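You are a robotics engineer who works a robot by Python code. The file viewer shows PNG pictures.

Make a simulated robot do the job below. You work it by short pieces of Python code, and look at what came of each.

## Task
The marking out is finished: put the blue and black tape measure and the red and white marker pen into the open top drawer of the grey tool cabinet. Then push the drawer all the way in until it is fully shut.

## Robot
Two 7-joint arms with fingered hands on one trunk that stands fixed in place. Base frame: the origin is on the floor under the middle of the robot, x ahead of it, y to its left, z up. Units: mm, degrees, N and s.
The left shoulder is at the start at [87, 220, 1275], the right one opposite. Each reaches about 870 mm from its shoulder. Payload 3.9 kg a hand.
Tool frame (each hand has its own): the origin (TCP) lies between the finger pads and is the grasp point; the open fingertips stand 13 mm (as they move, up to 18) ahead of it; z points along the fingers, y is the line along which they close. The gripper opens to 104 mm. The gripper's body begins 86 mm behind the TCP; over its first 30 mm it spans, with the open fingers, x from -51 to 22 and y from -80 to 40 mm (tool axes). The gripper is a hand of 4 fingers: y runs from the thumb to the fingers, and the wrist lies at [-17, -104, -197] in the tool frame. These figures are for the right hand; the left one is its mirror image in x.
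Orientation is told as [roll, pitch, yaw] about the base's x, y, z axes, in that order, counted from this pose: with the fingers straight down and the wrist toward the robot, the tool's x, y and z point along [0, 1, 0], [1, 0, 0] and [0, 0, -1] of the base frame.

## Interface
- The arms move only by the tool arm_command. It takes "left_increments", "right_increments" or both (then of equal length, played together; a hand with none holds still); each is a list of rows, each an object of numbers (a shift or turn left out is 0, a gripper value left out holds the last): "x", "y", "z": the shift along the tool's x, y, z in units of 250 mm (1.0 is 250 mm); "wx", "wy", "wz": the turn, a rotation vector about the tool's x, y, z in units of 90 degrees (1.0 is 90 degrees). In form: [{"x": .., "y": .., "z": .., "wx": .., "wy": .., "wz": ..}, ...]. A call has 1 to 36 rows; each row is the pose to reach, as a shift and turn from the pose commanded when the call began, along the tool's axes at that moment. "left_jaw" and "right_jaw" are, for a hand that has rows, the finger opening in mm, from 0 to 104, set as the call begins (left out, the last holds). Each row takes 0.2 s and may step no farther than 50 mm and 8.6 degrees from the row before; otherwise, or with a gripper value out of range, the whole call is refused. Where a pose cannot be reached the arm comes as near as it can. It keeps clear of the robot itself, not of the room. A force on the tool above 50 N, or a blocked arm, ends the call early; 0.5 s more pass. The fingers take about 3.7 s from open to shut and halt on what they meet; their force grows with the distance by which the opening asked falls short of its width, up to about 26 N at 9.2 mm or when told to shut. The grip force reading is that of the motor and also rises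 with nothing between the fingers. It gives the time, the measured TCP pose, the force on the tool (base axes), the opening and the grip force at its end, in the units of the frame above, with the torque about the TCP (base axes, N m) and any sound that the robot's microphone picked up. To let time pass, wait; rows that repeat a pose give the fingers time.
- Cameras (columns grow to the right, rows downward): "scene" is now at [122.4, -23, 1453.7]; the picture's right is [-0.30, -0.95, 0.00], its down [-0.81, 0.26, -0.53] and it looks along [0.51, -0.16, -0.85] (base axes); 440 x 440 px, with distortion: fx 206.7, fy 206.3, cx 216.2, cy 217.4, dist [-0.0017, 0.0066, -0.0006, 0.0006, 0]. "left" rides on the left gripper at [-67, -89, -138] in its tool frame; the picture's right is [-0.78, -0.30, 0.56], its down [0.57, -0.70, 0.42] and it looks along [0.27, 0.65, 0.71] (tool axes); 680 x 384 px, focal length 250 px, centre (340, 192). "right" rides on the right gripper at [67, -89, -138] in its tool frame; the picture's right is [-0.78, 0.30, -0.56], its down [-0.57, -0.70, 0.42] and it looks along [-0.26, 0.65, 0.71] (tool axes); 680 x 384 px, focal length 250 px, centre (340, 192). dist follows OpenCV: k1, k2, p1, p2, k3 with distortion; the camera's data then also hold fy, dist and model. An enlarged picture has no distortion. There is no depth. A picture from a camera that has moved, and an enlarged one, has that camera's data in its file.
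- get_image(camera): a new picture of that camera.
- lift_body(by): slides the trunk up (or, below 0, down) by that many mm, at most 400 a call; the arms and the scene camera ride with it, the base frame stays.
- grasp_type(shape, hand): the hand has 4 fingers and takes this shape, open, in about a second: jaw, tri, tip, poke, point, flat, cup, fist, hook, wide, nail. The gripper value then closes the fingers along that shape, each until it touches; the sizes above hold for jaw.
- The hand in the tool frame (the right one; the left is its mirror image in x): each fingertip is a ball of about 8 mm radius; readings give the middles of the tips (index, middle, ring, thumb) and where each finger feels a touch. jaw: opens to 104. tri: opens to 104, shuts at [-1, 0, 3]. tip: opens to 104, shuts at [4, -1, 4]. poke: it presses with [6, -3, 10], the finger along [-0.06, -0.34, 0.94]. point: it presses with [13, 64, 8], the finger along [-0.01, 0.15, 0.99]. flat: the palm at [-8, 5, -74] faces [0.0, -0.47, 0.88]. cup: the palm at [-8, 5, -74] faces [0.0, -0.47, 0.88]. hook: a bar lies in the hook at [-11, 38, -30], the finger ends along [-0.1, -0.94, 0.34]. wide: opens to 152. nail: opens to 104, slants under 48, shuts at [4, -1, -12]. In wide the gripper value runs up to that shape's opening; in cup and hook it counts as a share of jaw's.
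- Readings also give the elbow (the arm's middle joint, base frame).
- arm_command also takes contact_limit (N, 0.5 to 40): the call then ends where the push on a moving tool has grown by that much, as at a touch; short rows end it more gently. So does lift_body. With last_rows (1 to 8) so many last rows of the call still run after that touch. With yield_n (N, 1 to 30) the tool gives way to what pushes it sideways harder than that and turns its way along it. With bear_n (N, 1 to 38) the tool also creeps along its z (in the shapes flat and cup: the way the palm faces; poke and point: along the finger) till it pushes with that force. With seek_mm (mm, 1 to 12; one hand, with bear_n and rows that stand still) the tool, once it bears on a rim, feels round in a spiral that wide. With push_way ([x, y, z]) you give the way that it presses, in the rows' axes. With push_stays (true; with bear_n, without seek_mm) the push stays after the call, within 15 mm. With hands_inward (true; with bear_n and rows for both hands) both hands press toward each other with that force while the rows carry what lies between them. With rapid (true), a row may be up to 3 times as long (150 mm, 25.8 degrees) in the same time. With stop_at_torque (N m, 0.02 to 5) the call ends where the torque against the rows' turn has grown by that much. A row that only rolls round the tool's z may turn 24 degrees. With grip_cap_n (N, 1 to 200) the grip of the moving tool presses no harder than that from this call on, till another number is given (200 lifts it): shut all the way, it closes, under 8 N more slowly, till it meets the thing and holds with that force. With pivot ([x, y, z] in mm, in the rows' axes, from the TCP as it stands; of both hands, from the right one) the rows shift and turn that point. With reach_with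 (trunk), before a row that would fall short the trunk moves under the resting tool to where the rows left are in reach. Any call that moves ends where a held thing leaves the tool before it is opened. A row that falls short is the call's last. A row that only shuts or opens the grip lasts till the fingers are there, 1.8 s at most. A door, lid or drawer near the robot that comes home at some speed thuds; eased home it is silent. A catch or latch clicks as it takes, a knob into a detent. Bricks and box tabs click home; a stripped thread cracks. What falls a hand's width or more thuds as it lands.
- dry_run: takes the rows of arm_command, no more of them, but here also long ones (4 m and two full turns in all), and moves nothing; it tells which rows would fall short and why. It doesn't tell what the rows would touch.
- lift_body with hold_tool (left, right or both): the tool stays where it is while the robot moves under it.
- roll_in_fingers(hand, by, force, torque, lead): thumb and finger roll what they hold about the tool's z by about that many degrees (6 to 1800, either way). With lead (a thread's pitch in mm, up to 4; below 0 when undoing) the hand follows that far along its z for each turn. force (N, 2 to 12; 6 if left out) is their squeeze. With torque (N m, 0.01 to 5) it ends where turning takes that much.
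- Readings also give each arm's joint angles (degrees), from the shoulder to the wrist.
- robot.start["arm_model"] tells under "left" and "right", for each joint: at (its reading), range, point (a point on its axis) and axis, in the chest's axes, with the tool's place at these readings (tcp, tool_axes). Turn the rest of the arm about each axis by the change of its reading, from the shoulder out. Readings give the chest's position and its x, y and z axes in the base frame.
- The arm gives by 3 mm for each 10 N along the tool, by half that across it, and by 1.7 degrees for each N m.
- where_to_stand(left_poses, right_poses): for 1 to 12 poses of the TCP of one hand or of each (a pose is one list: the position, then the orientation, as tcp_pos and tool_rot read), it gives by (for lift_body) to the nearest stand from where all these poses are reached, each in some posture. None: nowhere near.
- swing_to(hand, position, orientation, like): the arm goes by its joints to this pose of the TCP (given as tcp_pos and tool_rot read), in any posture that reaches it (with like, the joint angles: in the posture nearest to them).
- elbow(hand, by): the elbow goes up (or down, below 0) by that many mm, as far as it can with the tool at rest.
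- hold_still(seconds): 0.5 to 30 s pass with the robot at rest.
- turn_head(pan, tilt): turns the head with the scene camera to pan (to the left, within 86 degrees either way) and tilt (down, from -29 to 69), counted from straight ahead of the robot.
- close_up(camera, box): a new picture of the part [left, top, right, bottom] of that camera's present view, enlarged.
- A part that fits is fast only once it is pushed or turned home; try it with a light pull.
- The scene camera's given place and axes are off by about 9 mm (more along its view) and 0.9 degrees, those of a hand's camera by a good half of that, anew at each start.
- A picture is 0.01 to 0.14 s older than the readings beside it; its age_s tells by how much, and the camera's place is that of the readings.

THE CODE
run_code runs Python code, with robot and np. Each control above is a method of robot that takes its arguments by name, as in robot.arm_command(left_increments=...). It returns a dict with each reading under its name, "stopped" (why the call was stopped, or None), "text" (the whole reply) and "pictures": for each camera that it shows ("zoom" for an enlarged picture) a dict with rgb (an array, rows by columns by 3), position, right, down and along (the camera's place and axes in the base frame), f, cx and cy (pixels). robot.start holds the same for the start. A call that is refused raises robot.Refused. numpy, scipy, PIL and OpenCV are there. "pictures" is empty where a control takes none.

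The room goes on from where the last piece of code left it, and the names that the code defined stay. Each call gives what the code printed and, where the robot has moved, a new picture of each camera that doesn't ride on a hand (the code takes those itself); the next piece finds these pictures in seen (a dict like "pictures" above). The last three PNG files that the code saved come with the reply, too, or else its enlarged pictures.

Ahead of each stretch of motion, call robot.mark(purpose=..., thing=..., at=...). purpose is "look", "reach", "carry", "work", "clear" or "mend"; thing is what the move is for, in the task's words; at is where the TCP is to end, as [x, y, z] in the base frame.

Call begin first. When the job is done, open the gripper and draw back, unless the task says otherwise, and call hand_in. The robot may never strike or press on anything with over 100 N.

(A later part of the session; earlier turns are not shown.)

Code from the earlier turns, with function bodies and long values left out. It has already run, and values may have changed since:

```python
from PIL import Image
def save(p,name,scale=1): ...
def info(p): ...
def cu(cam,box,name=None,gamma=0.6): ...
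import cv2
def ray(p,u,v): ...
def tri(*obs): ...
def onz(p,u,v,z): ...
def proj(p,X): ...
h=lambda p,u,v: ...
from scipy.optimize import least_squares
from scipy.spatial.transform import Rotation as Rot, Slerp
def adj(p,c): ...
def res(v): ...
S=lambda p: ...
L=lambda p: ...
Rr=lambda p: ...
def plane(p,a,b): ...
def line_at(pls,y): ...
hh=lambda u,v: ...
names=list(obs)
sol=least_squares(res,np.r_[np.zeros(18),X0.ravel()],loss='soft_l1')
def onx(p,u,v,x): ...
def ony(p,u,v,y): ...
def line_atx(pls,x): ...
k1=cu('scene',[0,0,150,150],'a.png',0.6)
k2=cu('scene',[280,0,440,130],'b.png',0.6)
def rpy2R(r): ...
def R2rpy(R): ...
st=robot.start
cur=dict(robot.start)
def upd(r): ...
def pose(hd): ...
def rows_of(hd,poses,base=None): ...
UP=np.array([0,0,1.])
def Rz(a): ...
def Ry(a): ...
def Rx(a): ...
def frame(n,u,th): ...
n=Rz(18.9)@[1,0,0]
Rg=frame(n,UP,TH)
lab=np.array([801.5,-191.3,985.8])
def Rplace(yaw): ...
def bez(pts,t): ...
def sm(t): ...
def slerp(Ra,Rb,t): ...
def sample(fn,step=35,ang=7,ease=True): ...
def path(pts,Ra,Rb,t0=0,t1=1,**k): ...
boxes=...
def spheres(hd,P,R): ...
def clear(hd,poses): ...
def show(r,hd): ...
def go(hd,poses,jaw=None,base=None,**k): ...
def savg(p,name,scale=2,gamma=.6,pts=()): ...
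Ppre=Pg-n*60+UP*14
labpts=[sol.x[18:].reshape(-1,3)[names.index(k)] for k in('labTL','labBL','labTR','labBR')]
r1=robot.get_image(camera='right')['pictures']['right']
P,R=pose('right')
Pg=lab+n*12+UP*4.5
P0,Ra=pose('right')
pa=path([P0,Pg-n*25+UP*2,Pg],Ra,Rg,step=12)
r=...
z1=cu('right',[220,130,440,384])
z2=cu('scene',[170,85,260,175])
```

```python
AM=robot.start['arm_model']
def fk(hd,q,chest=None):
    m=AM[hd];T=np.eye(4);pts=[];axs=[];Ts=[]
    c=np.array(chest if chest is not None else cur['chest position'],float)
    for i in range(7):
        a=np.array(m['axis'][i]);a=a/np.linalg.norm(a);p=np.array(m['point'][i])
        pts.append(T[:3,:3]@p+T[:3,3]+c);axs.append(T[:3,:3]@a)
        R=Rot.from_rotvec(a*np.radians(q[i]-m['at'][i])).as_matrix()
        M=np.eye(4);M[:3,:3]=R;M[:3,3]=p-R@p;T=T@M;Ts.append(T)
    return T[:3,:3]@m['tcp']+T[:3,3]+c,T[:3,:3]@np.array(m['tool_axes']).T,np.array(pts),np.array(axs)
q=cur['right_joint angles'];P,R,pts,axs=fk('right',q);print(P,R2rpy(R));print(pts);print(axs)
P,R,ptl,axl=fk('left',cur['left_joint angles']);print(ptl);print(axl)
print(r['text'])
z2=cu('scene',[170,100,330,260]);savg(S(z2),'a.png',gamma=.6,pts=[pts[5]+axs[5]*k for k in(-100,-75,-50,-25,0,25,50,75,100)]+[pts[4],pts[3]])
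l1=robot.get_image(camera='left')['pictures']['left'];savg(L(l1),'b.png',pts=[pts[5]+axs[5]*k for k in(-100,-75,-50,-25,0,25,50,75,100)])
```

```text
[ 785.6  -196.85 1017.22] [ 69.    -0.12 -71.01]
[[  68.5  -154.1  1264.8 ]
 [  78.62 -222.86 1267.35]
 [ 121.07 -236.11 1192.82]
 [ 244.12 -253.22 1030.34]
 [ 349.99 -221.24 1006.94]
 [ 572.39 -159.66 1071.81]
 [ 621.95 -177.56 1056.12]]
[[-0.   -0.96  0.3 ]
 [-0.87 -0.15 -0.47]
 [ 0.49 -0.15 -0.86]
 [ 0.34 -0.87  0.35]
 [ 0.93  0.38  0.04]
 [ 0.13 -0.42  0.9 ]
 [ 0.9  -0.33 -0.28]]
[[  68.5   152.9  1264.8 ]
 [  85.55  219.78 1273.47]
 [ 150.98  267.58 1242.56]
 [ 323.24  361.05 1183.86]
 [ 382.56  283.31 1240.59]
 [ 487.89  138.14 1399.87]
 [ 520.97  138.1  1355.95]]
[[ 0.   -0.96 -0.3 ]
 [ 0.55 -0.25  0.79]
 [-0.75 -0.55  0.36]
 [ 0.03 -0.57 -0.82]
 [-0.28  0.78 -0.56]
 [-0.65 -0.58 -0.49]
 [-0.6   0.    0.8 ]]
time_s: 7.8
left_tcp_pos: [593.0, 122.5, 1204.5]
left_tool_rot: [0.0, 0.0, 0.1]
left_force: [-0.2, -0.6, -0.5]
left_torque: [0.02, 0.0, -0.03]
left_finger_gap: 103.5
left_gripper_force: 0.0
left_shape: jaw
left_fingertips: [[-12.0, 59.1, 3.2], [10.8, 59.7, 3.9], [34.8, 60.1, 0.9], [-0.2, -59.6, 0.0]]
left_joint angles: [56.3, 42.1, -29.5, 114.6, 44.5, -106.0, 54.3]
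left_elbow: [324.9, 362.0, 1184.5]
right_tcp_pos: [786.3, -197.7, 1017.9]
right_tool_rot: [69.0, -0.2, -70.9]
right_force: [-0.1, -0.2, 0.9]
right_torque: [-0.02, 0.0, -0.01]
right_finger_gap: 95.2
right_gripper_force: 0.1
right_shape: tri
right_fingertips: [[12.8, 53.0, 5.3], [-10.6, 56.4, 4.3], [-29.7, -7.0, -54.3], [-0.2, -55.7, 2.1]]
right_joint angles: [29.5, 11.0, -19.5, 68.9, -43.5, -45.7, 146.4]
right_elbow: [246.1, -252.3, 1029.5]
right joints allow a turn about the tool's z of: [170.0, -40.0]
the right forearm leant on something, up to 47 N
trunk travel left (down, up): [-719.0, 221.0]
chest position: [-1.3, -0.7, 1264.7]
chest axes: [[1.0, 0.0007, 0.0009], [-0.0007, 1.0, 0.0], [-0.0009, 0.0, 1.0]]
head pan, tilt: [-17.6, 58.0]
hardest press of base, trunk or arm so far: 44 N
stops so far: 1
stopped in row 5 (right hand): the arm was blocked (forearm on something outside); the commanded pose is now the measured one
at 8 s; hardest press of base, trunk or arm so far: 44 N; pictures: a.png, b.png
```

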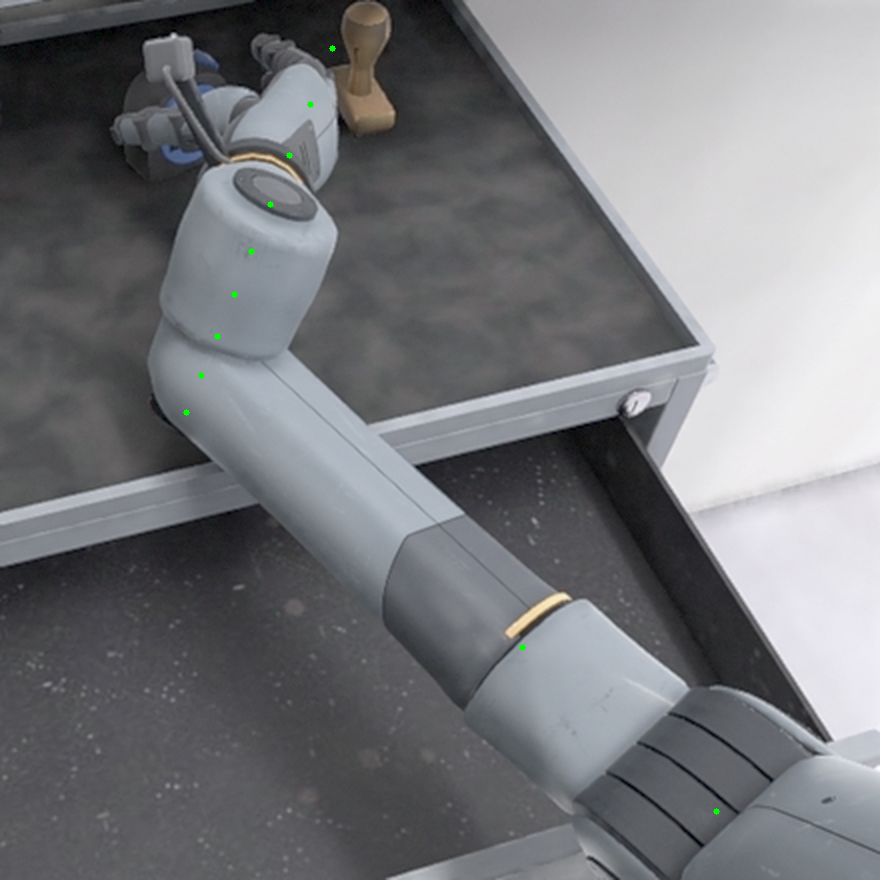

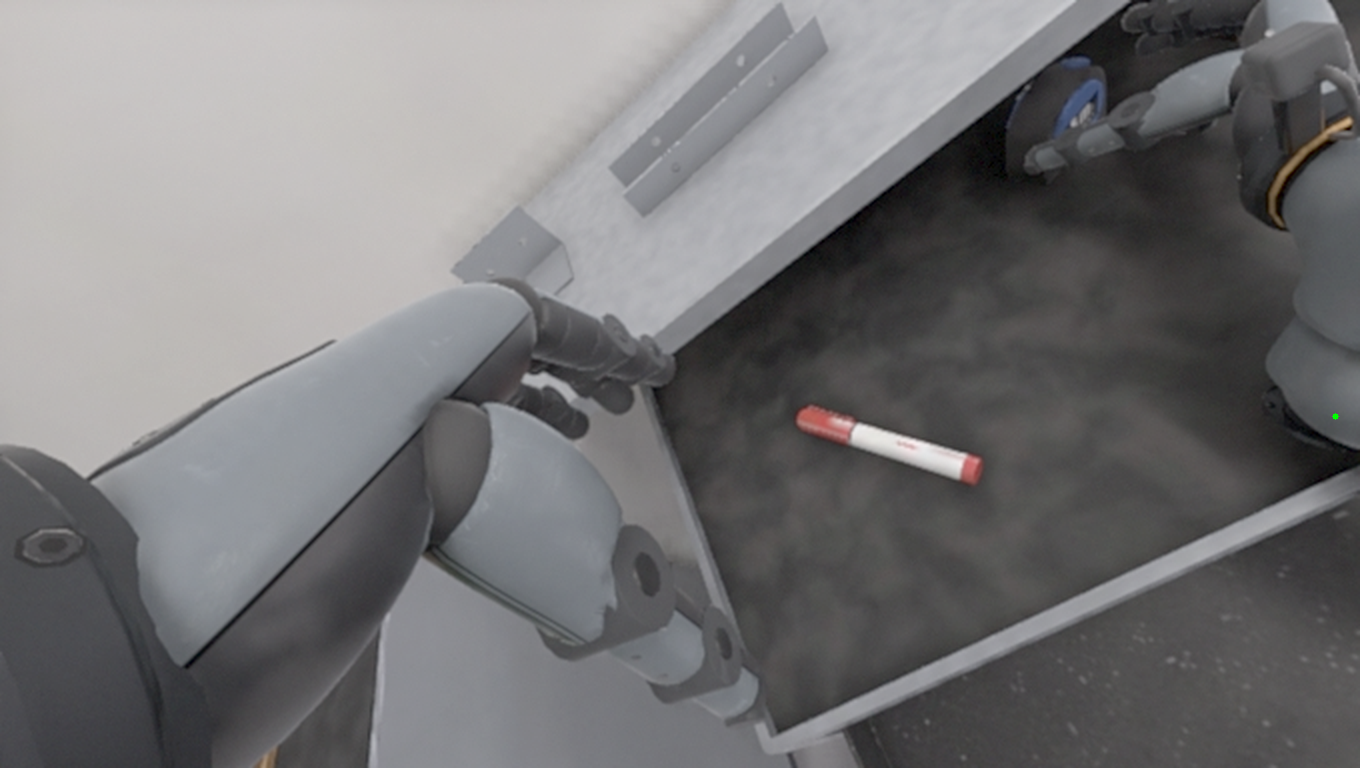

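```python
def ray_axis(p,u,v,A,a):
    o,d=ray(p,u,v);s=np.linalg.lstsq(np.column_stack([a,-d]),o-A,rcond=None)[0];return s[0],np.linalg.norm(A+a*s[0]-o-d*s[1])
def onplane(p,u,v,A,a):
    o,d=ray(p,u,v);return o+d*((A-o)@a)/(d@a)
for hd,k,c,rim in(('left',k1,(200,390),[(55,378),(185,252),(308,385),(185,502)]),('right',k2,(745,118),[(596,150),(715,254),(840,195)])):
    P,R,pt,ax=fk(hd,st[hd+'_joint angles'],st['chest position'])
    s,e=ray_axis(S(k),*hh(*c),pt[5],ax[5]);print(hd,s,e)
    A=pt[5]+ax[5]*(s-3*np.sign(s));print([np.linalg.norm(onplane(S(k),*hh(*x),A,ax[5])-A).round(1) for x in rim])
# camera body corners in the tool frame
za=cu('scene',[192,102,216,126]);savg(za,'a.png')
zb=cu('left',[590,0,680,70]);savg(zb,'b.png')
zc=cu('left',[560,130,680,260]);
P,R,pts,axs=fk('right',cur['right_joint angles'])
def ring(c,a,r,N=24):
    u=np.cross(a,[1,0,0]);u/=np.linalg.norm(u);v=np.cross(a,u);return [c+r*(u*np.cos(t)+v*np.sin(t)) for t in np.linspace(0,2*np.pi,N,endpoint=False)]
savg(L(zc),'c.png',gamma=.45,pts=ring(pts[5]-axs[5]*102,axs[5],31))
```

```text
left 97.10603696522875 4.927533622390852
[np.float64(25.5), np.float64(18.3), np.float64(22.6), np.float64(28.6)]
right -98.41536151943008 7.499921033858751
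[np.float64(17.4), np.float64(28.0), np.float64(29.2)]
at 8 s; hardest press of base, trunk or arm so far: 44 N; pictures: a.png, b.png, c.png
```

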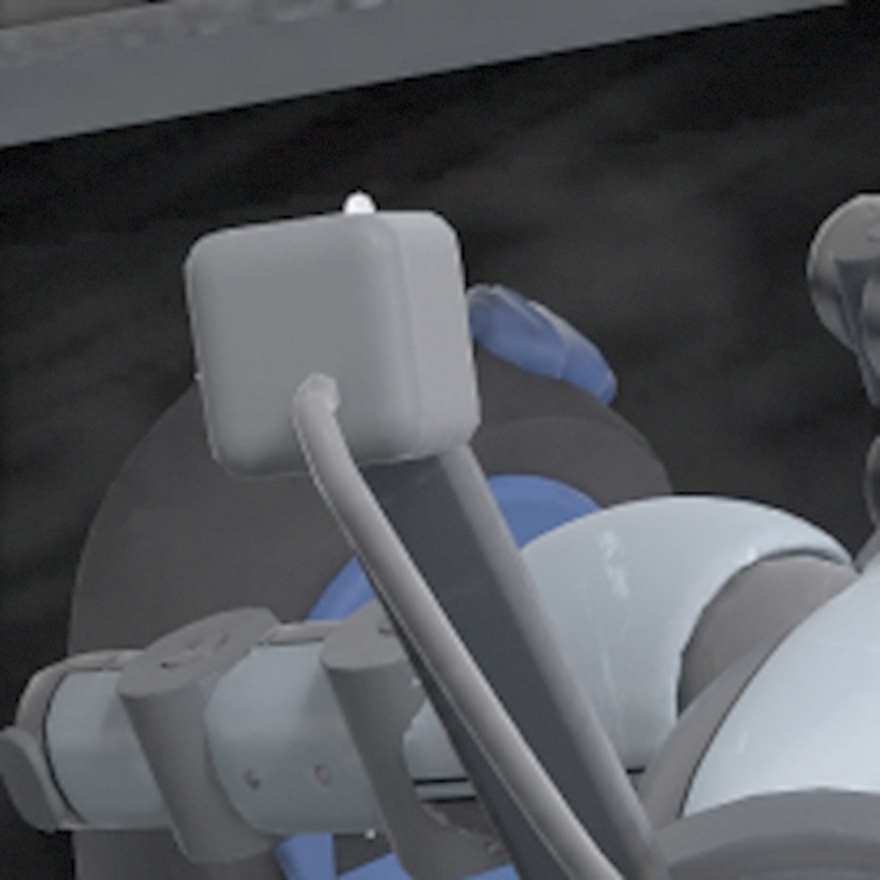

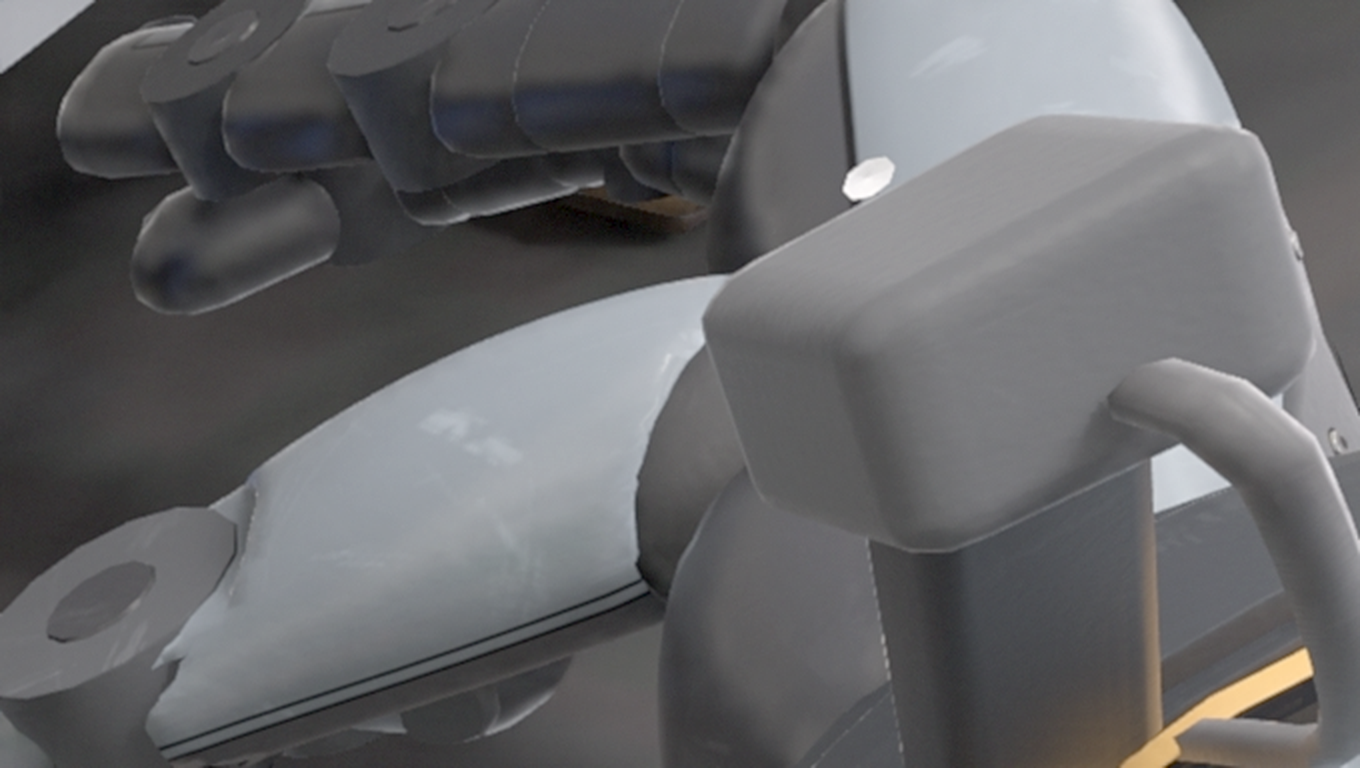

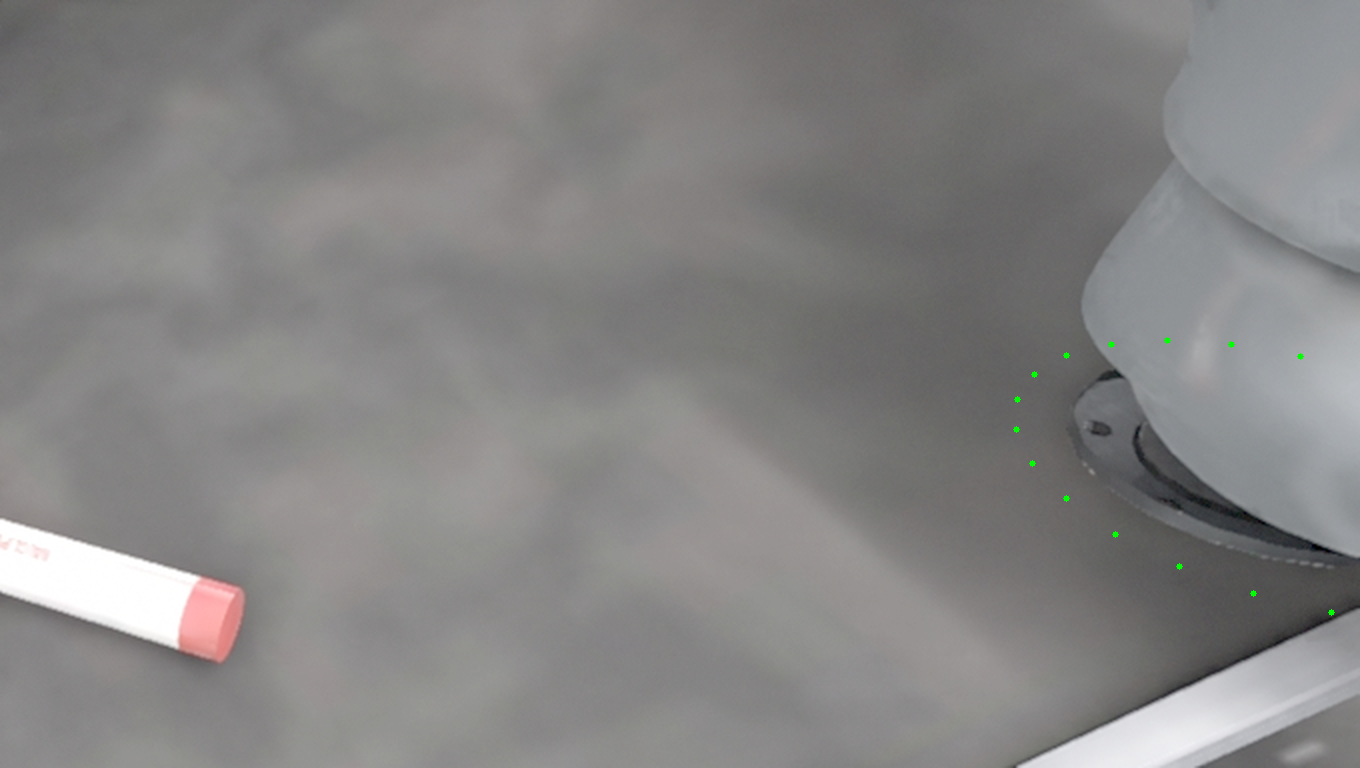

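```python
def Sx(p):  # scene correction
    return S(p)
P,R=pose('right')
for nm,a,b in[('led',(360,203),(868,178)),('cable',(316,395),(1125,395))]:
    X,e=tri((S(za),*hh(*a)),(L(zb),*hh(*b)));t=R.T@(X-P);d=t-[67,-89,-138]
    print(nm,X,e,t,d@[-.78,.3,-.56],d@[-.57,-.7,.42],d@[-.26,.65,.71])
def ik(hd,P,R,q0,ez=None,chest=None):
    rg=np.array(AM[hd]['range'])
    def f(q):
        p,r,pt,ax=fk(hd,q,chest)
        o=[p-P,Rot.from_matrix(r@R.T).as_rotvec(degrees=True)*5,(q-q0)*0.01]
        if ez is not None:o.append([(pt[3][2]-ez)*.2])
        return np.concatenate(o)
    s=least_squares(f,np.clip(q0,rg[:,0]+.1,rg[:,1]-.1),bounds=(rg[:,0],rg[:,1]));return s.x,np.linalg.norm(s.fun[:6])
def bd(c,b):
    lo,hi=boxes[b];d=np.maximum(np.array(lo)-c,c-np.array(hi));return np.linalg.norm(np.maximum(0,d))+min(0,d.max())
boxes['cab']=([532,-448,0],[960,248,950]);boxes['rim']=([532,-448,900],[542,248,958])
camc=[np.array([67,-89,-138])+a*np.array([-.78,.3,-.56])+b*np.array([-.57,-.7,.42])+c*np.array([-.26,.65,.71]) for a in(-18,0,18) for b in(-12,0,12) for c in(0,-19)]
def armpts(hd,q,chest=None):
    p,r,pt,ax=fk(hd,q,chest);s=-1 if hd=='right' else 1
    out=[(c,0,'disc') for c in ring(pt[5]+s*ax[5]*99,ax[5],26)]
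    e=pt[5]+s*ax[5]*68
    out+=[(e+(pt[4]-e)*t,30+8*t,'fore') for t in np.linspace(0,1,20)]
    out+=[(pt[4]+(pt[3]-pt[4])*t,45+15*t,'elb') for t in np.linspace(0,1,6)]
    out+=[(pt[5],45,'wrist')]
    out+=[(p+r@(c*[-s,1,1]),0,'cam') for c in camc]
    return out
def aclear(hd,q,bs=('rim','cab','shelf','dfront'),chest=None):
    A=armpts(hd,q,chest);return {b:min((round(bd(c,b)-r),nm) for c,r,nm in A) for b in bs}
q0=np.array(cur['right_joint angles'])
def Rgr(th,ph):return Rot.from_rotvec(n*np.radians(ph)).as_matrix()@frame(n,UP,th)
for th,ph in[(22,0),(25,5),(28,0),(30,0),(28,5),(25,10),(22,12),(20,16),(28,10)]:
  for ez in(1030,1100,1170):
    R_=Rgr(th,ph);q,e=ik('right',Pg,R_,q0,ez)
    print(th,ph,ez,q.round(),round(e,1),aclear('right',q),'ring',(Pg+R_@[-38,35,-35])[2].round()-13-950)
```

```text
led [ 658.1 -146.8 1135.5] [0.4, 0.4] [  72.64  -89.64 -139.8 ] -3.577755477785306 -3.5252562339696247 -3.1596531995163293
cable [ 631.5 -135.8 1136.3] [0.3, 0.3] [  65.73 -108.73 -160.22] 7.515636130720282 5.2047406704958155 -28.27109985607544
22 0 1030 [ 35.  -0.  -4.  54. -59. -36. 147.] 0.4 {'rim': (1, 'fore'), 'cab': (-2, 'disc'), 'shelf': (31, 'cam'), 'dfront': (59, 'elb')} ring 5.0
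22 0 1100 [ 45.  28. -54.  60. -25. -52. 172.] 0.3 {'rim': (6, 'disc'), 'cab': (-3, 'disc'), 'shelf': (30, 'cam'), 'dfront': (114, 'elb')} ring 5.0
22 0 1170 [ 46.  30. -56.  61. -22. -52. 172.] 4.3 {'rim': (10, 'disc'), 'cab': (1, 'disc'), 'shelf': (28, 'cam'), 'dfront': (121, 'elb')} ring 5.0
25 5 1030 [ 36.   0.  -6.  57. -46. -40. 138.] 0.5 {'rim': (24, 'fore'), 'cab': (23, 'disc'), 'shelf': (20, 'cam'), 'dfront': (66, 'elb')} ring 5.0
25 5 1100 [ 45.  29. -53.  63. -16. -52. 167.] 0.0 {'rim': (24, 'disc'), 'cab': (16, 'disc'), 'shelf': (20, 'cam'), 'dfront': (121, 'elb')} ring 5.0
25 5 1170 [ 50.  34. -63.  64.  -9. -54. 172.] 3.0 {'rim': (29, 'disc'), 'cab': (19, 'disc'), 'shelf': (18, 'cam'), 'dfront': (145, 'elb')} ring 5.0
28 0 1030 [ 36.  -0.  -6.  56. -50. -42. 136.] 0.6 {'rim': (23, 'fore'), 'cab': (21, 'disc'), 'shelf': (18, 'cam'), 'dfront': (68, 'elb')} ring 10.0
28 0 1100 [ 46.  28. -53.  62. -17. -55. 162.] 0.0 {'rim': (26, 'disc'), 'cab': (16, 'disc'), 'shelf': (17, 'cam'), 'dfront': (122, 'elb')} ring 10.0
28 0 1170 [ 54.  35. -70.  64.  -6. -57. 172.] 2.0 {'rim': (30, 'disc'), 'cab': (19, 'disc'), 'shelf': (16, 'cam'), 'dfront': (162, 'elb')} ring 10.0
30 0 1030 [ 37.  -0.  -6.  56. -47. -44. 132.] 0.7 {'rim': (29, 'fore'), 'cab': (29, 'disc'), 'shelf': (13, 'cam'), 'dfront': (71, 'elb')} ring 12.0
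30 0 1100 [ 46.  27. -51.  62. -15. -56. 158.] 0.0 {'rim': (32, 'disc'), 'cab': (23, 'disc'), 'shelf': (12, 'cam'), 'dfront': (123, 'elb')} ring 12.0
30 0 1170 [ 57.  37. -75.  65.  -1. -57. 172.] 1.1 {'rim': (36, 'disc'), 'cab': (25, 'disc'), 'shelf': (12, 'cam'), 'dfront': (176, 'elb')} ring 12.0
28 5 1030 [ 37.   0.  -6.  57. -42. -43. 133.] 0.6 {'rim': (34, 'fore'), 'cab': (35, 'disc'), 'shelf': (14, 'cam'), 'dfront': (71, 'elb')} ring 7.0
28 5 1100 [ 45.  28. -51.  63. -13. -54. 161.] 0.0 {'rim': (34, 'disc'), 'cab': (26, 'disc'), 'shelf': (13, 'cam'), 'dfront': (123, 'elb')} ring 7.0
28 5 1170 [ 54.  36. -69.  66.  -2. -55. 172.] 1.8 {'rim': (38, 'disc'), 'cab': (28, 'disc'), 'shelf': (12, 'cam'), 'dfront': (165, 'elb')} ring 7.0
25 10 1030 [ 36.   1.  -6.  59. -39. -42. 136.] 0.6 {'rim': (35, 'fore'), 'cab': (36, 'disc'), 'shelf': (16, 'cam'), 'dfront': (69, 'elb')} ring 2.0
25 10 1100 [ 45.  30. -51.  64. -11. -52. 166.] 0.0 {'rim': (32, 'disc'), 'cab': (25, 'disc'), 'shelf': (16, 'cam'), 'dfront': (122, 'elb')} ring 2.0
25 10 1170 [ 50.  35. -62.  66.  -5. -52. 172.] 2.9 {'rim': (36, 'disc'), 'cab': (28, 'disc'), 'shelf': (14, 'cam'), 'dfront': (148, 'elb')} ring 2.0
22 12 1030 [ 35.   1.  -6.  59. -40. -40. 140.] 0.5 {'rim': (29, 'fore'), 'cab': (29, 'disc'), 'shelf': (22, 'cam'), 'dfront': (65, 'elb')} ring -2.0
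22 12 1100 [ 45.  30. -52.  64. -13. -50. 171.] 0.0 {'rim': (25, 'disc'), 'cab': (18, 'disc'), 'shelf': (21, 'cam'), 'dfront': (121, 'elb')} ring -2.0
22 12 1170 [ 46.  32. -55.  65. -10. -51. 172.] 3.8 {'rim': (30, 'disc'), 'cab': (22, 'disc'), 'shelf': (19, 'cam'), 'dfront': (129, 'elb')} ring -2.0
20 16 1030 [ 35.   1.  -6.  59. -37. -39. 142.] 0.4 {'rim': (30, 'fore'), 'cab': (31, 'disc'), 'shelf': (23, 'cam'), 'dfront': (64, 'elb')} ring -5.0
20 16 1100 [ 43.  29. -48.  64. -13. -48. 172.] 0.4 {'rim': (25, 'disc'), 'cab': (19, 'disc'), 'shelf': (22, 'cam'), 'dfront': (113, 'elb')} ring -5.0
20 16 1170 [ 44.  30. -50.  65. -11. -49. 172.] 4.2 {'rim': (29, 'disc'), 'cab': (23, 'disc'), 'shelf': (20, 'cam'), 'dfront': (119, 'elb')} ring -5.0
28 10 1030 [ 37.   1.  -6.  59. -35. -45. 131.] 0.7 {'rim': (45, 'fore'), 'cab': (49, 'disc'), 'shelf': (10, 'cam'), 'dfront': (74, 'elb')} ring 4.0
28 10 1100 [ 45.  29. -49.  65.  -8. -53. 160.] 0.0 {'rim': (43, 'disc'), 'cab': (36, 'disc'), 'shelf': (9, 'cam'), 'dfront': (123, 'elb')} ring 4.0
28 10 1170 [ 54.  37. -68.  67.   2. -54. 172.] 1.7 {'rim': (45, 'disc'), 'cab': (37, 'disc'), 'shelf': (8, 'cam'), 'dfront': (168, 'elb')} ring 4.0
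at 8 s; hardest press of base, trunk or arm so far: 44 N; pictures: none, as the robot has not moved
```

```python
def pclear(hd,poses,bs=('rim','cab','shelf','dfront')):
    q=np.array(cur[hd+'_joint angles']);best={};emax=0
    for i,(p,r_) in enumerate(poses):
        q,e=ik(hd,np.array(p,float),r_,q);emax=max(e,emax)
        for b,v in aclear(hd,q,bs).items():
            if b not in best or v[0]<best[b][0]:best[b]=(*v,i)
    return best,q.round(),round(emax,1)
Rg=Rgr(26,5);Pg=lab+n*12+UP*5.5
P0,Ra=pose('right')
pa=path([P0,Pg-n*22+UP*5,Pg],Ra,Rg,0,0.8,step=10,ang=2)
pc=pclear('right',pa);print(len(pa),pc)
assert min(v[0] for v in pc[0].values())>=14
robot.mark(purpose='mend',thing='blue and black tape measure',at=Pg.round().tolist())
r=go('right',pa,contact_limit=6)
if not r['stopped']:
    robot.mark(purpose='reach',thing='blue and black tape measure',at=Pg.round().tolist())
    r=robot.arm_command(right_increments=[{}],right_jaw=55,grip_cap_n=14);show(r,'right')
z1=cu('right',[220,130,440,384]);savg(z1,'a.png',gamma=.5)
z2=cu('scene',[170,85,260,175]);savg(S(z2),'b.png',gamma=.5)
z3=cu('left',[470,0,680,120]);savg(z3,'c.png',gamma=.5)
```

```text
7 ({'rim': (16, 'disc', 0), 'cab': (19, 'disc', 0), 'shelf': (18, 'cam', 6), 'dfront': (52, 'elb', 0)}, array([ 37.,   9., -19.,  58., -36., -46., 143.]), np.float64(0.0))
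stopped: None t 10.1
  right_tcp_pos [814.4, -185.0, 991.9]
  right_tool_rot [64.1, 4.8, -71.1]
  right_force [0.5, 1.3, 0.3]
  right_torque [0.02, 0.04, 0.02]
  right_finger_gap 95.2
  right_gripper_force 0.1
  right_shape tri
  right_fingertips [[12.8, 53.0, 5.3], [-10.6, 56.4, 4.3], [-29.7, -7.0, -54.3], [-0.2, -55.7, 2.1]]
  right_joint angles [36.4, 8.4, -18.3, 58.4, -36.7, -45.5, 143.4]
  right_elbow [277.4, -232.1, 1049.6]
  right joints allow a turn about the tool's z of [120.0, -40.0]
  chest position [1.2, 0.7, 1266.2]
  hardest press of base, trunk or arm so far 44 N
  stops so far 1
stopped: None t 11.6
  right_tcp_pos [814.4, -184.6, 992.2]
  right_tool_rot [64.1, 4.8, -71.1]
  right_force [0.2, 0.0, 1.0]
  right_mean force [-0.12, 0.07, 0.37]
  right_torque [0.0, -0.02, 0.04]
  right_finger_gap 64.8
  right_gripper_force 13.9
  right_shape tri
  right_fingertips [[10.0, 38.6, 3.6], [-11.3, 42.7, 3.7], [-29.8, -6.9, -59.5], [0.5, -41.1, 2.8]]
  right_touch [[9.1, 33.6, 4.7], [-12.2, 36.9, 4.3], None, [-0.8, -35.4, 2.7]]
  right_joint angles [36.4, 8.3, -18.3, 58.3, -36.7, -45.5, 143.4]
  right_elbow [277.4, -232.1, 1049.6]
  right joints allow a turn about the tool's z of [120.0, -40.0]
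  chest position [1.1, 0.7, 1266.2]
  hardest press of base, trunk or arm so far 44 N
  stops so far 1
at 12 s; hardest press of base, trunk or arm so far: 44 N; pictures: scene, a.png, b.png, c.png
```

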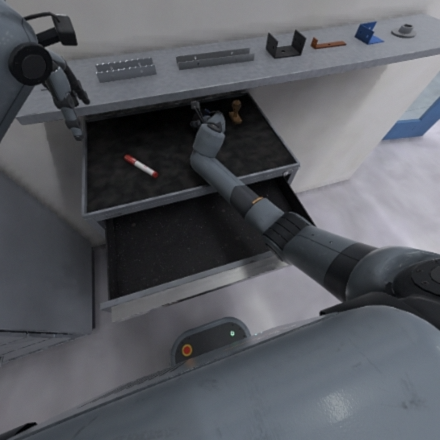

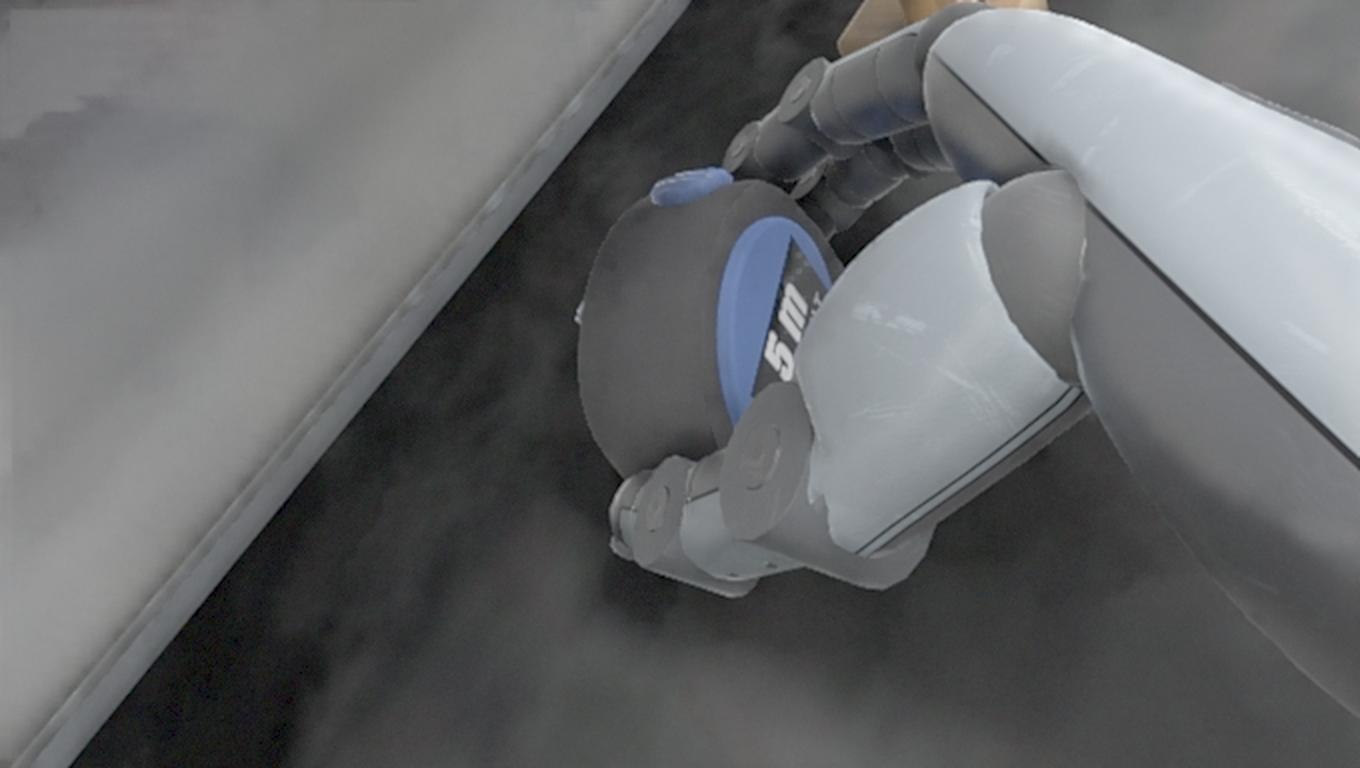

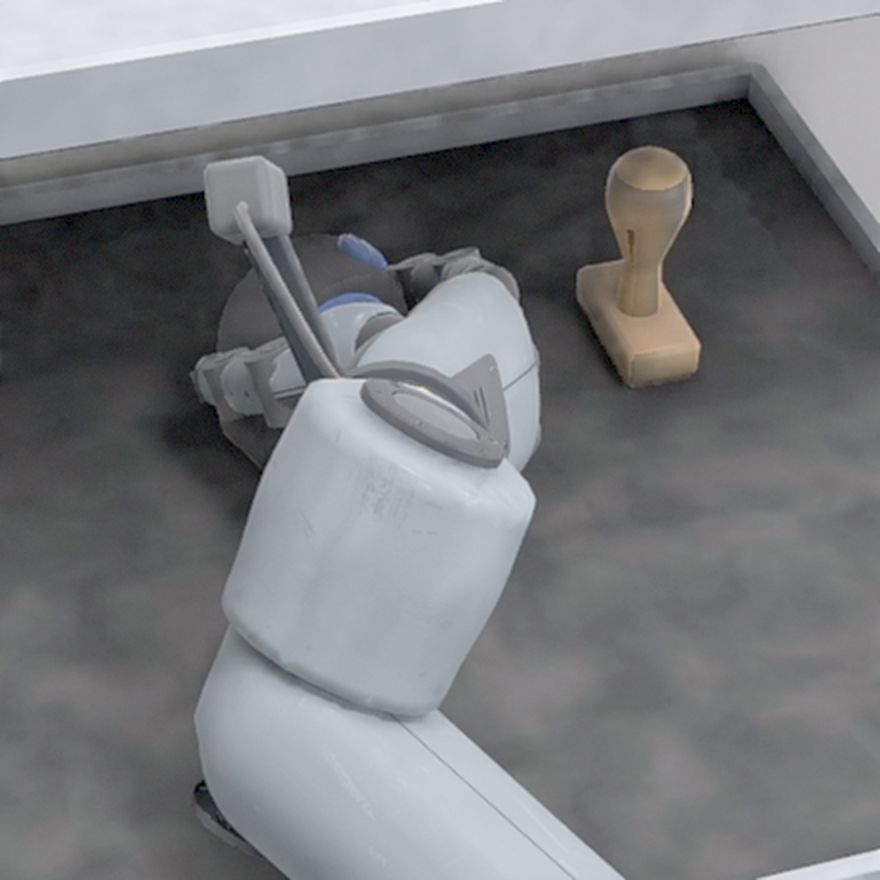

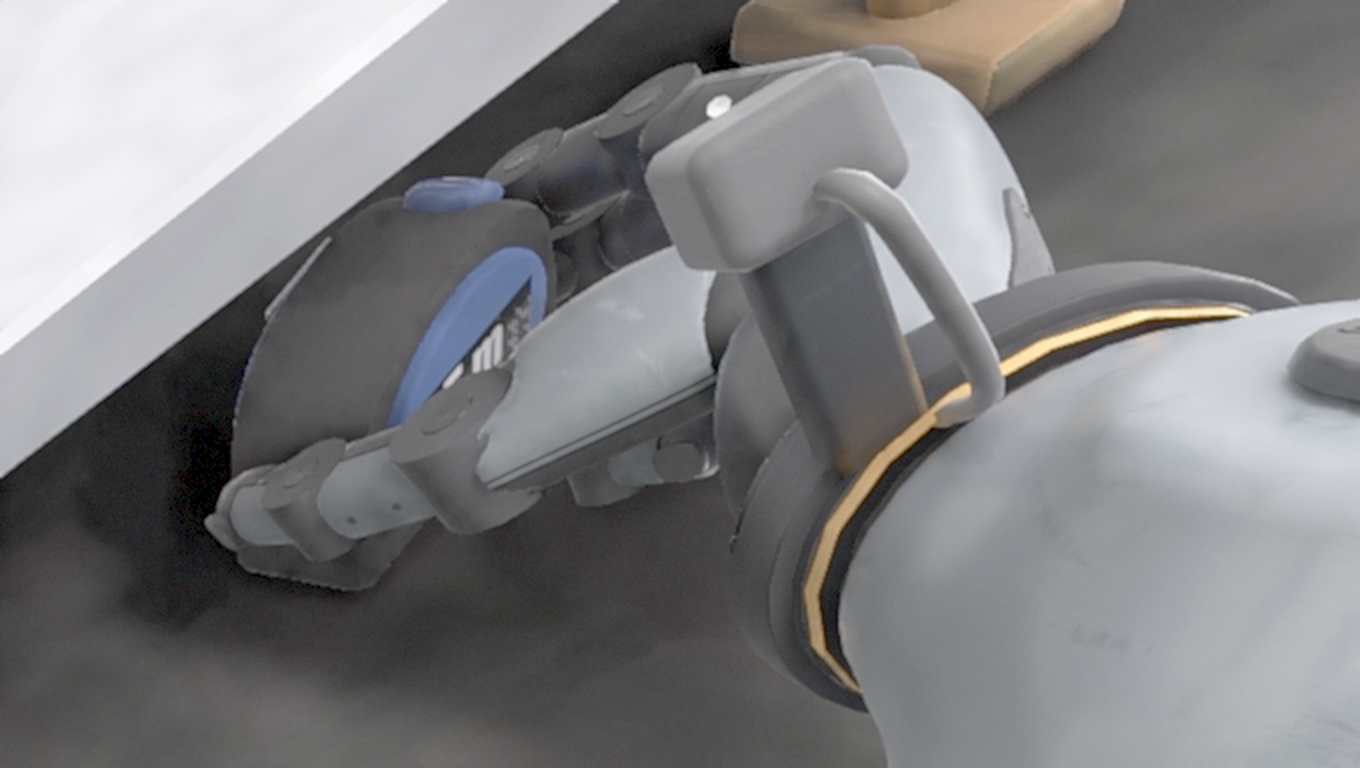

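```python
Pgr,Rgrip=pose('right')
Fo=np.column_stack([n,UP,np.cross(n,UP)])
Ot=Rgrip.T@Fo; ct=Rgrip.T@(lab+n*19-Pgr)
tape_t=[ct+Ot@[a,b,c] for a in(-19,21) for b in(-36,36) for c in(-37,37)]
def Rpl(yaw):
    u=Rz(yaw)@[0,1,0];return np.column_stack([-UP,u,np.cross(-UP,u)])@Ot.T
def carry(Pp,Rp):
    pts=[Pgr,Pgr+[-15,-5,70],Pgr+[-300,-60,30],Pp+[0,0,210],Pp+UP*22]
    return path(pts,Rgrip,Rp,0.28,0.93,step=35,ang=7)
for yaw,Pp in[(-30,[430,-240,866]),(-15,[430,-240,866]),(0,[430,-240,866]),(15,[430,-220,866])]:
    Pp=np.array(Pp,float);Rp=Rpl(yaw);pa=carry(Pp,Rp)+[(Pp,Rp)]
    print(yaw,len(pa),R2rpy(Rp),pclear('right',pa),clear('right',pa[3:]))
    print('  tape',{b:min(round(bd(p+r_@t,b)) for p,r_ in pa[2:] for t in tape_t) for b in('cab','rim','shelf','stamp','dfront')})
    print('  ',robot.dry_run(right_increments=rows_of('right',pa))['text'])
print(np.array([p for p,_ in pa]))
```

```text
-30 23 [-25.9   0.  -34.8] ({'rim': (36, 'fore', 0), 'cab': (36, 'disc', 0), 'shelf': (22, 'cam', 0), 'dfront': (29, 'fore', 22)}, array([  -3.,   13.,  -33.,  109.,  -35., -103.,   51.]), np.float64(0.0)) {'shelf': (57, 'idxm', 0), 'cab': (28, 'idxm', 16), 'dfront': (77, 'th', 18), 'stamp': (68, 'idx', 0), 'dR': (103, 'ring', 19), 'dL': (269, 'cam', 19), 'rim': (28, 'idx', 14)}
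  tape {'cab': 29, 'rim': 22, 'shelf': 57, 'stamp': 83, 'dfront': 86}
   every row is in reach
right fingertips at the last pose, as now bent (base frame): [[465.0, -256.0, 858.0], [458.0, -274.0, 867.0], [423.0, -237.0, 933.0], [395.0, -218.0, 864.0]]
-15 24 [-25.9   0.  -19.8] ({'rim': (36, 'fore', 0), 'cab': (36, 'disc', 0), 'shelf': (22, 'cam', 0), 'dfront': (34, 'elb', 4)}, array([   6.,   41.,  -50.,  120.,  -13., -102.,   64.]), np.float64(0.0)) {'shelf': (57, 'idxm', 0), 'cab': (26, 'idx', 16), 'dfront': (70, 'th', 19), 'stamp': (67, 'idx', 0), 'dR': (114, 'ring', 20), 'dL': (275, 'cam', 20), 'rim': (24, 'idx', 15)}
  tape {'cab': 27, 'rim': 19, 'shelf': 57, 'stamp': 83, 'dfront': 92}
   every row is in reach
right fingertips at the last pose, as now bent (base frame): [[468.0, -246.0, 858.0], [466.0, -265.0, 867.0], [422.0, -239.0, 933.0], [390.0, -227.0, 864.0]]
0 25 [-25.9   0.   -4.8] ({'rim': (36, 'fore', 0), 'cab': (36, 'disc', 0), 'shelf': (22, 'cam', 0), 'dfront': (34, 'elb', 4)}, array([  4.,  49., -51., 125., -12., -90.,  58.]), np.float64(0.0)) {'shelf': (57, 'idxm', 0), 'cab': (25, 'idx', 17), 'dfront': (52, 'cam', 21), 'stamp': (67, 'idx', 0), 'dR': (127, 'ring', 21), 'dL': (292, 'cam', 21), 'rim': (23, 'idx', 16)}
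  tape {'cab': 27, 'rim': 19, 'shelf': 57, 'stamp': 83, 'dfront': 102}
   every row is in reach
right fingertips at the last pose, as now bent (base frame): [[469.0, -236.0, 858.0], [471.0, -255.0, 867.0], [422.0, -241.0, 933.0], [388.0, -238.0, 864.0]]
15 26 [-25.9   0.   10.2] ({'rim': (36, 'fore', 0), 'cab': (36, 'disc', 0), 'shelf': (22, 'cam', 0), 'dfront': (33, 'cam', 25)}, array([  4.,  54., -54., 128., -13., -79.,  51.]), np.float64(0.0)) {'shelf': (57, 'idxm', 0), 'cab': (26, 'mid', 18), 'dfront': (33, 'cam', 22), 'stamp': (68, 'idx', 0), 'dR': (161, 'th', 22), 'dL': (297, 'cam', 22), 'rim': (24, 'mid', 18)}
  tape {'cab': 25, 'rim': 17, 'shelf': 56, 'stamp': 83, 'dfront': 96}
   every row is in reach
right fingertips at the last pose, as now bent (base frame): [[466.0, -206.0, 858.0], [474.0, -224.0, 868.0], [423.0, -223.0, 933.0], [389.0, -228.0, 864.0]]
[[ 809.19 -185.92 1002.81]
 [ 788.43 -190.2  1016.99]
 [ 756.07 -196.08 1026.59]
 [ 722.62 -201.58 1031.9 ]
 [ 688.82 -206.62 1035.01]
 [ 654.96 -211.17 1036.62]
 [ 628.16 -214.39 1037.  ]
 [ 607.15 -216.66 1036.72]
 [ 589.1  -218.43 1036.04]
 [ 572.97 -219.84 1035.02]
 [ 558.23 -220.98 1033.67]
 [ 544.56 -221.9  1031.99]
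 [ 531.76 -222.63 1029.94]
 [ 519.69 -223.19 1027.46]
 [ 508.24 -223.59 1024.5 ]
 [ 497.32 -223.83 1020.93]
 [ 486.87 -223.93 1016.6 ]
 [ 476.82 -223.87 1011.29]
 [ 467.1  -223.64 1004.57]
 [ 457.6  -223.23  995.73]
 [ 448.12 -222.56  983.  ]
 [ 437.92 -221.45  959.37]
 [ 431.65 -220.39  925.7 ]
 [ 430.14 -220.04  900.01]
 [ 430.   -220.    888.  ]
 [ 430.   -220.    866.  ]]
at 12 s; hardest press of base, trunk or arm so far: 44 N; pictures: scene
```

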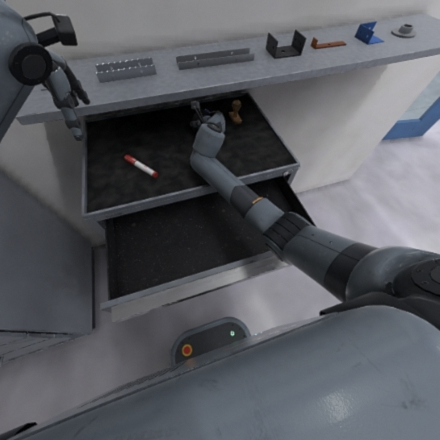

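```python
Pp=np.array([435,-240,866.]);Rp=Rpl(-15)
pts=[Pgr,Pgr+[-15,-5,70],Pgr+[-300,-60,60],Pp+[0,0,230],Pp+UP*70]
pa=path(pts,Rgrip,Rp,0.28,1.0,step=35,ang=7)
print(len(pa),pclear('right',pa),clear('right',pa[3:]))
d=robot.dry_run(right_increments=rows_of('right',pa));assert 'every row' in d['text']
robot.mark(purpose='carry',thing='blue and black tape measure',at=Pp.tolist())
r=go('right',pa)
z1=cu('right',[220,130,440,384]);savg(z1,'a.png',gamma=.5)
print(pclear('right',[(Pp+UP*k,Rp) for k in(50,25,0,-8)]))
```

```text
22 ({'rim': (36, 'fore', 0), 'cab': (36, 'disc', 0), 'shelf': (22, 'cam', 0), 'dfront': (36, 'elb', 4)}, array([   6.,   35.,  -41.,  126.,  -15., -110.,   51.]), np.float64(0.0)) {'shelf': (50, 'idxm', 0), 'cab': (26, 'idxm', 18), 'dfront': (78, 'th', 18), 'stamp': (67, 'idx', 0), 'dR': (126, 'mid', 18), 'dL': (297, 'cam', 18), 'rim': (25, 'idxm', 18)}
stopped: None t 16.4
  right_tcp_pos [434.7, -240.6, 937.0]
  right_tool_rot [-25.6, 0.5, -20.0]
  right_force [-0.4, -0.6, -2.1]
  right_torque [-0.01, 0.01, -0.01]
  right_finger_gap 64.9
  right_gripper_force 13.9
  right_shape tri
  right_fingertips [[10.0, 38.6, 3.6], [-10.6, 41.9, 4.0], [-30.1, -4.1, -64.8], [1.1, -41.1, 3.3]]
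  right_touch [[8.6, 34.3, 4.5], [-10.9, 37.2, 3.5], None, [0.1, -35.6, 3.2]]
  right_joint angles [4.2, 31.3, -38.9, 125.6, -17.9, -109.3, 48.1]
  right_elbow [115.4, -356.0, 1010.6]
  right joints allow a turn about the tool's z of [60.0, -270.0]
  chest position [1.3, 1.1, 1266.2]
  hardest press of base, trunk or arm so far 44 N
  stops so far 1
({'rim': (127, 'cam', 3), 'cab': (128, 'cam', 3), 'shelf': (325, 'wrist', 0), 'dfront': (41, 'fore', 3)}, array([  0.,  32., -43., 116., -21., -98.,  55.]), np.float64(0.0))
at 16 s; hardest press of base, trunk or arm so far: 44 N; pictures: scene, a.png
```

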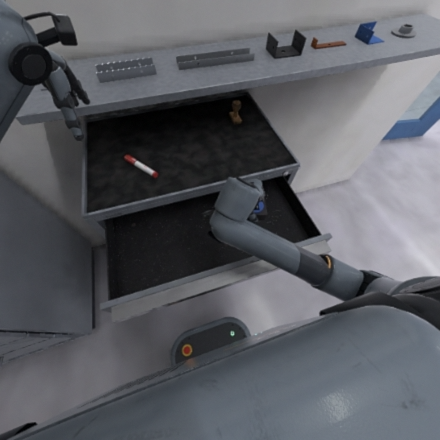

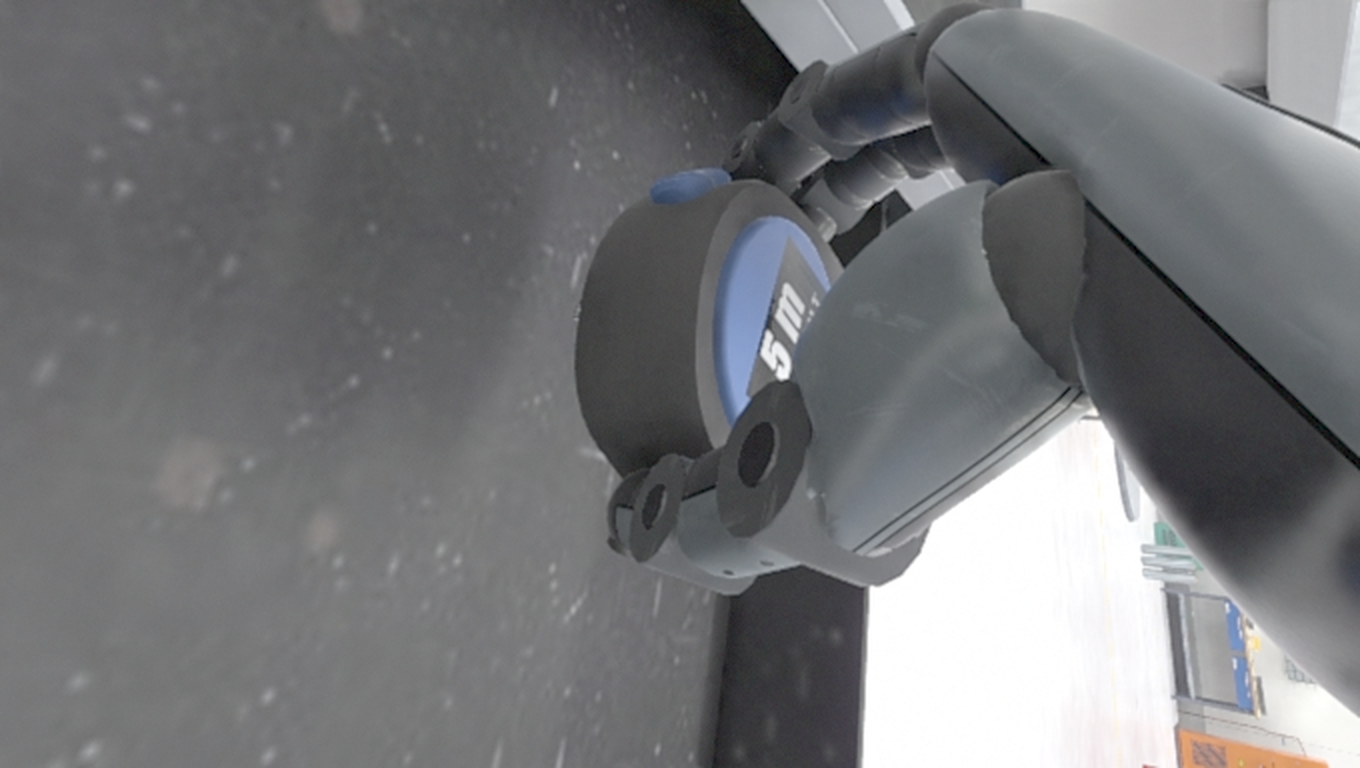

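```python
r=go('right',[(Pp+UP*k,Rp) for k in(58,40,24,15)])
if not r['stopped']:
    r=go('right',[(Pp+UP*k,Rp) for k in np.arange(12,-10,-2.5)],contact_limit=3)
z1=cu('right',[220,130,440,384]);savg(z1,'a.png',gamma=.5)
z2=cu('scene',[200,160,300,260]);savg(S(z2),'b.png',gamma=.5)
```

```text
stopped: None t 17.6
  right_tcp_pos [436.4, -240.9, 878.9]
  right_tool_rot [-26.2, -0.5, -19.5]
  right_force [0.5, -0.5, -3.5]
  right_torque [-0.04, -0.01, 0.03]
  right_finger_gap 64.7
  right_gripper_force 14.0
  right_shape tri
  right_fingertips [[10.0, 38.6, 3.6], [-10.6, 41.9, 4.0], [-30.5, -3.6, -64.4], [0.2, -40.8, 2.8]]
  right_touch [[8.8, 32.9, 5.1], [-11.9, 36.9, 4.3], None, [-0.4, -34.8, 3.6]]
  right_joint angles [1.0, 31.6, -42.1, 118.6, -21.1, -100.9, 53.1]
  right_elbow [98.3, -354.4, 1011.4]
  right joints allow a turn about the tool's z of [60.0, -270.0]
  chest position [1.5, 0.6, 1266.1]
  hardest press of base, trunk or arm so far 44 N
  stops so far 1
stopped: stopped in row 7 (right hand): the force on the tool changed by as much as was asked; the commanded pose now lies on the row's line, as far along as the tool got t 19.4
  right_tcp_pos [432.8, -238.2, 869.8]
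  right_tool_rot [-25.5, 0.0, -19.9]
  right_force [0.2, 0.1, -2.7]
  right_torque [0.02, 0.0, 0.02]
  right_finger_gap 64.6
  right_gripper_force 14.0
  right_shape tri
  right_fingertips [[10.0, 38.6, 3.6], [-10.6, 41.9, 4.0], [-30.5, -3.6, -64.4], [0.2, -40.8, 2.8]]
  right_touch [[9.2, 34.5, 5.7], [-11.8, 37.1, 3.4], None, [-0.4, -34.3, 2.6]]
  right_joint angles [0.8, 31.8, -42.5, 117.7, -20.4, -100.0, 54.7]
  right_elbow [95.0, -359.3, 1010.1]
  right joints allow a turn about the tool's z of [60.0, -270.0]
  chest position [0.2, -1.0, 1264.9]
  hardest press of base, trunk or arm so far 44 N
  stops so far 1
  stopped in row 7 (right hand) the force on the tool changed by as much as was asked; the commanded pose now lies on the row's line, as far along as the tool got
at 19 s; hardest press of base, trunk or arm so far: 44 N; pictures: scene, a.png, b.png
```

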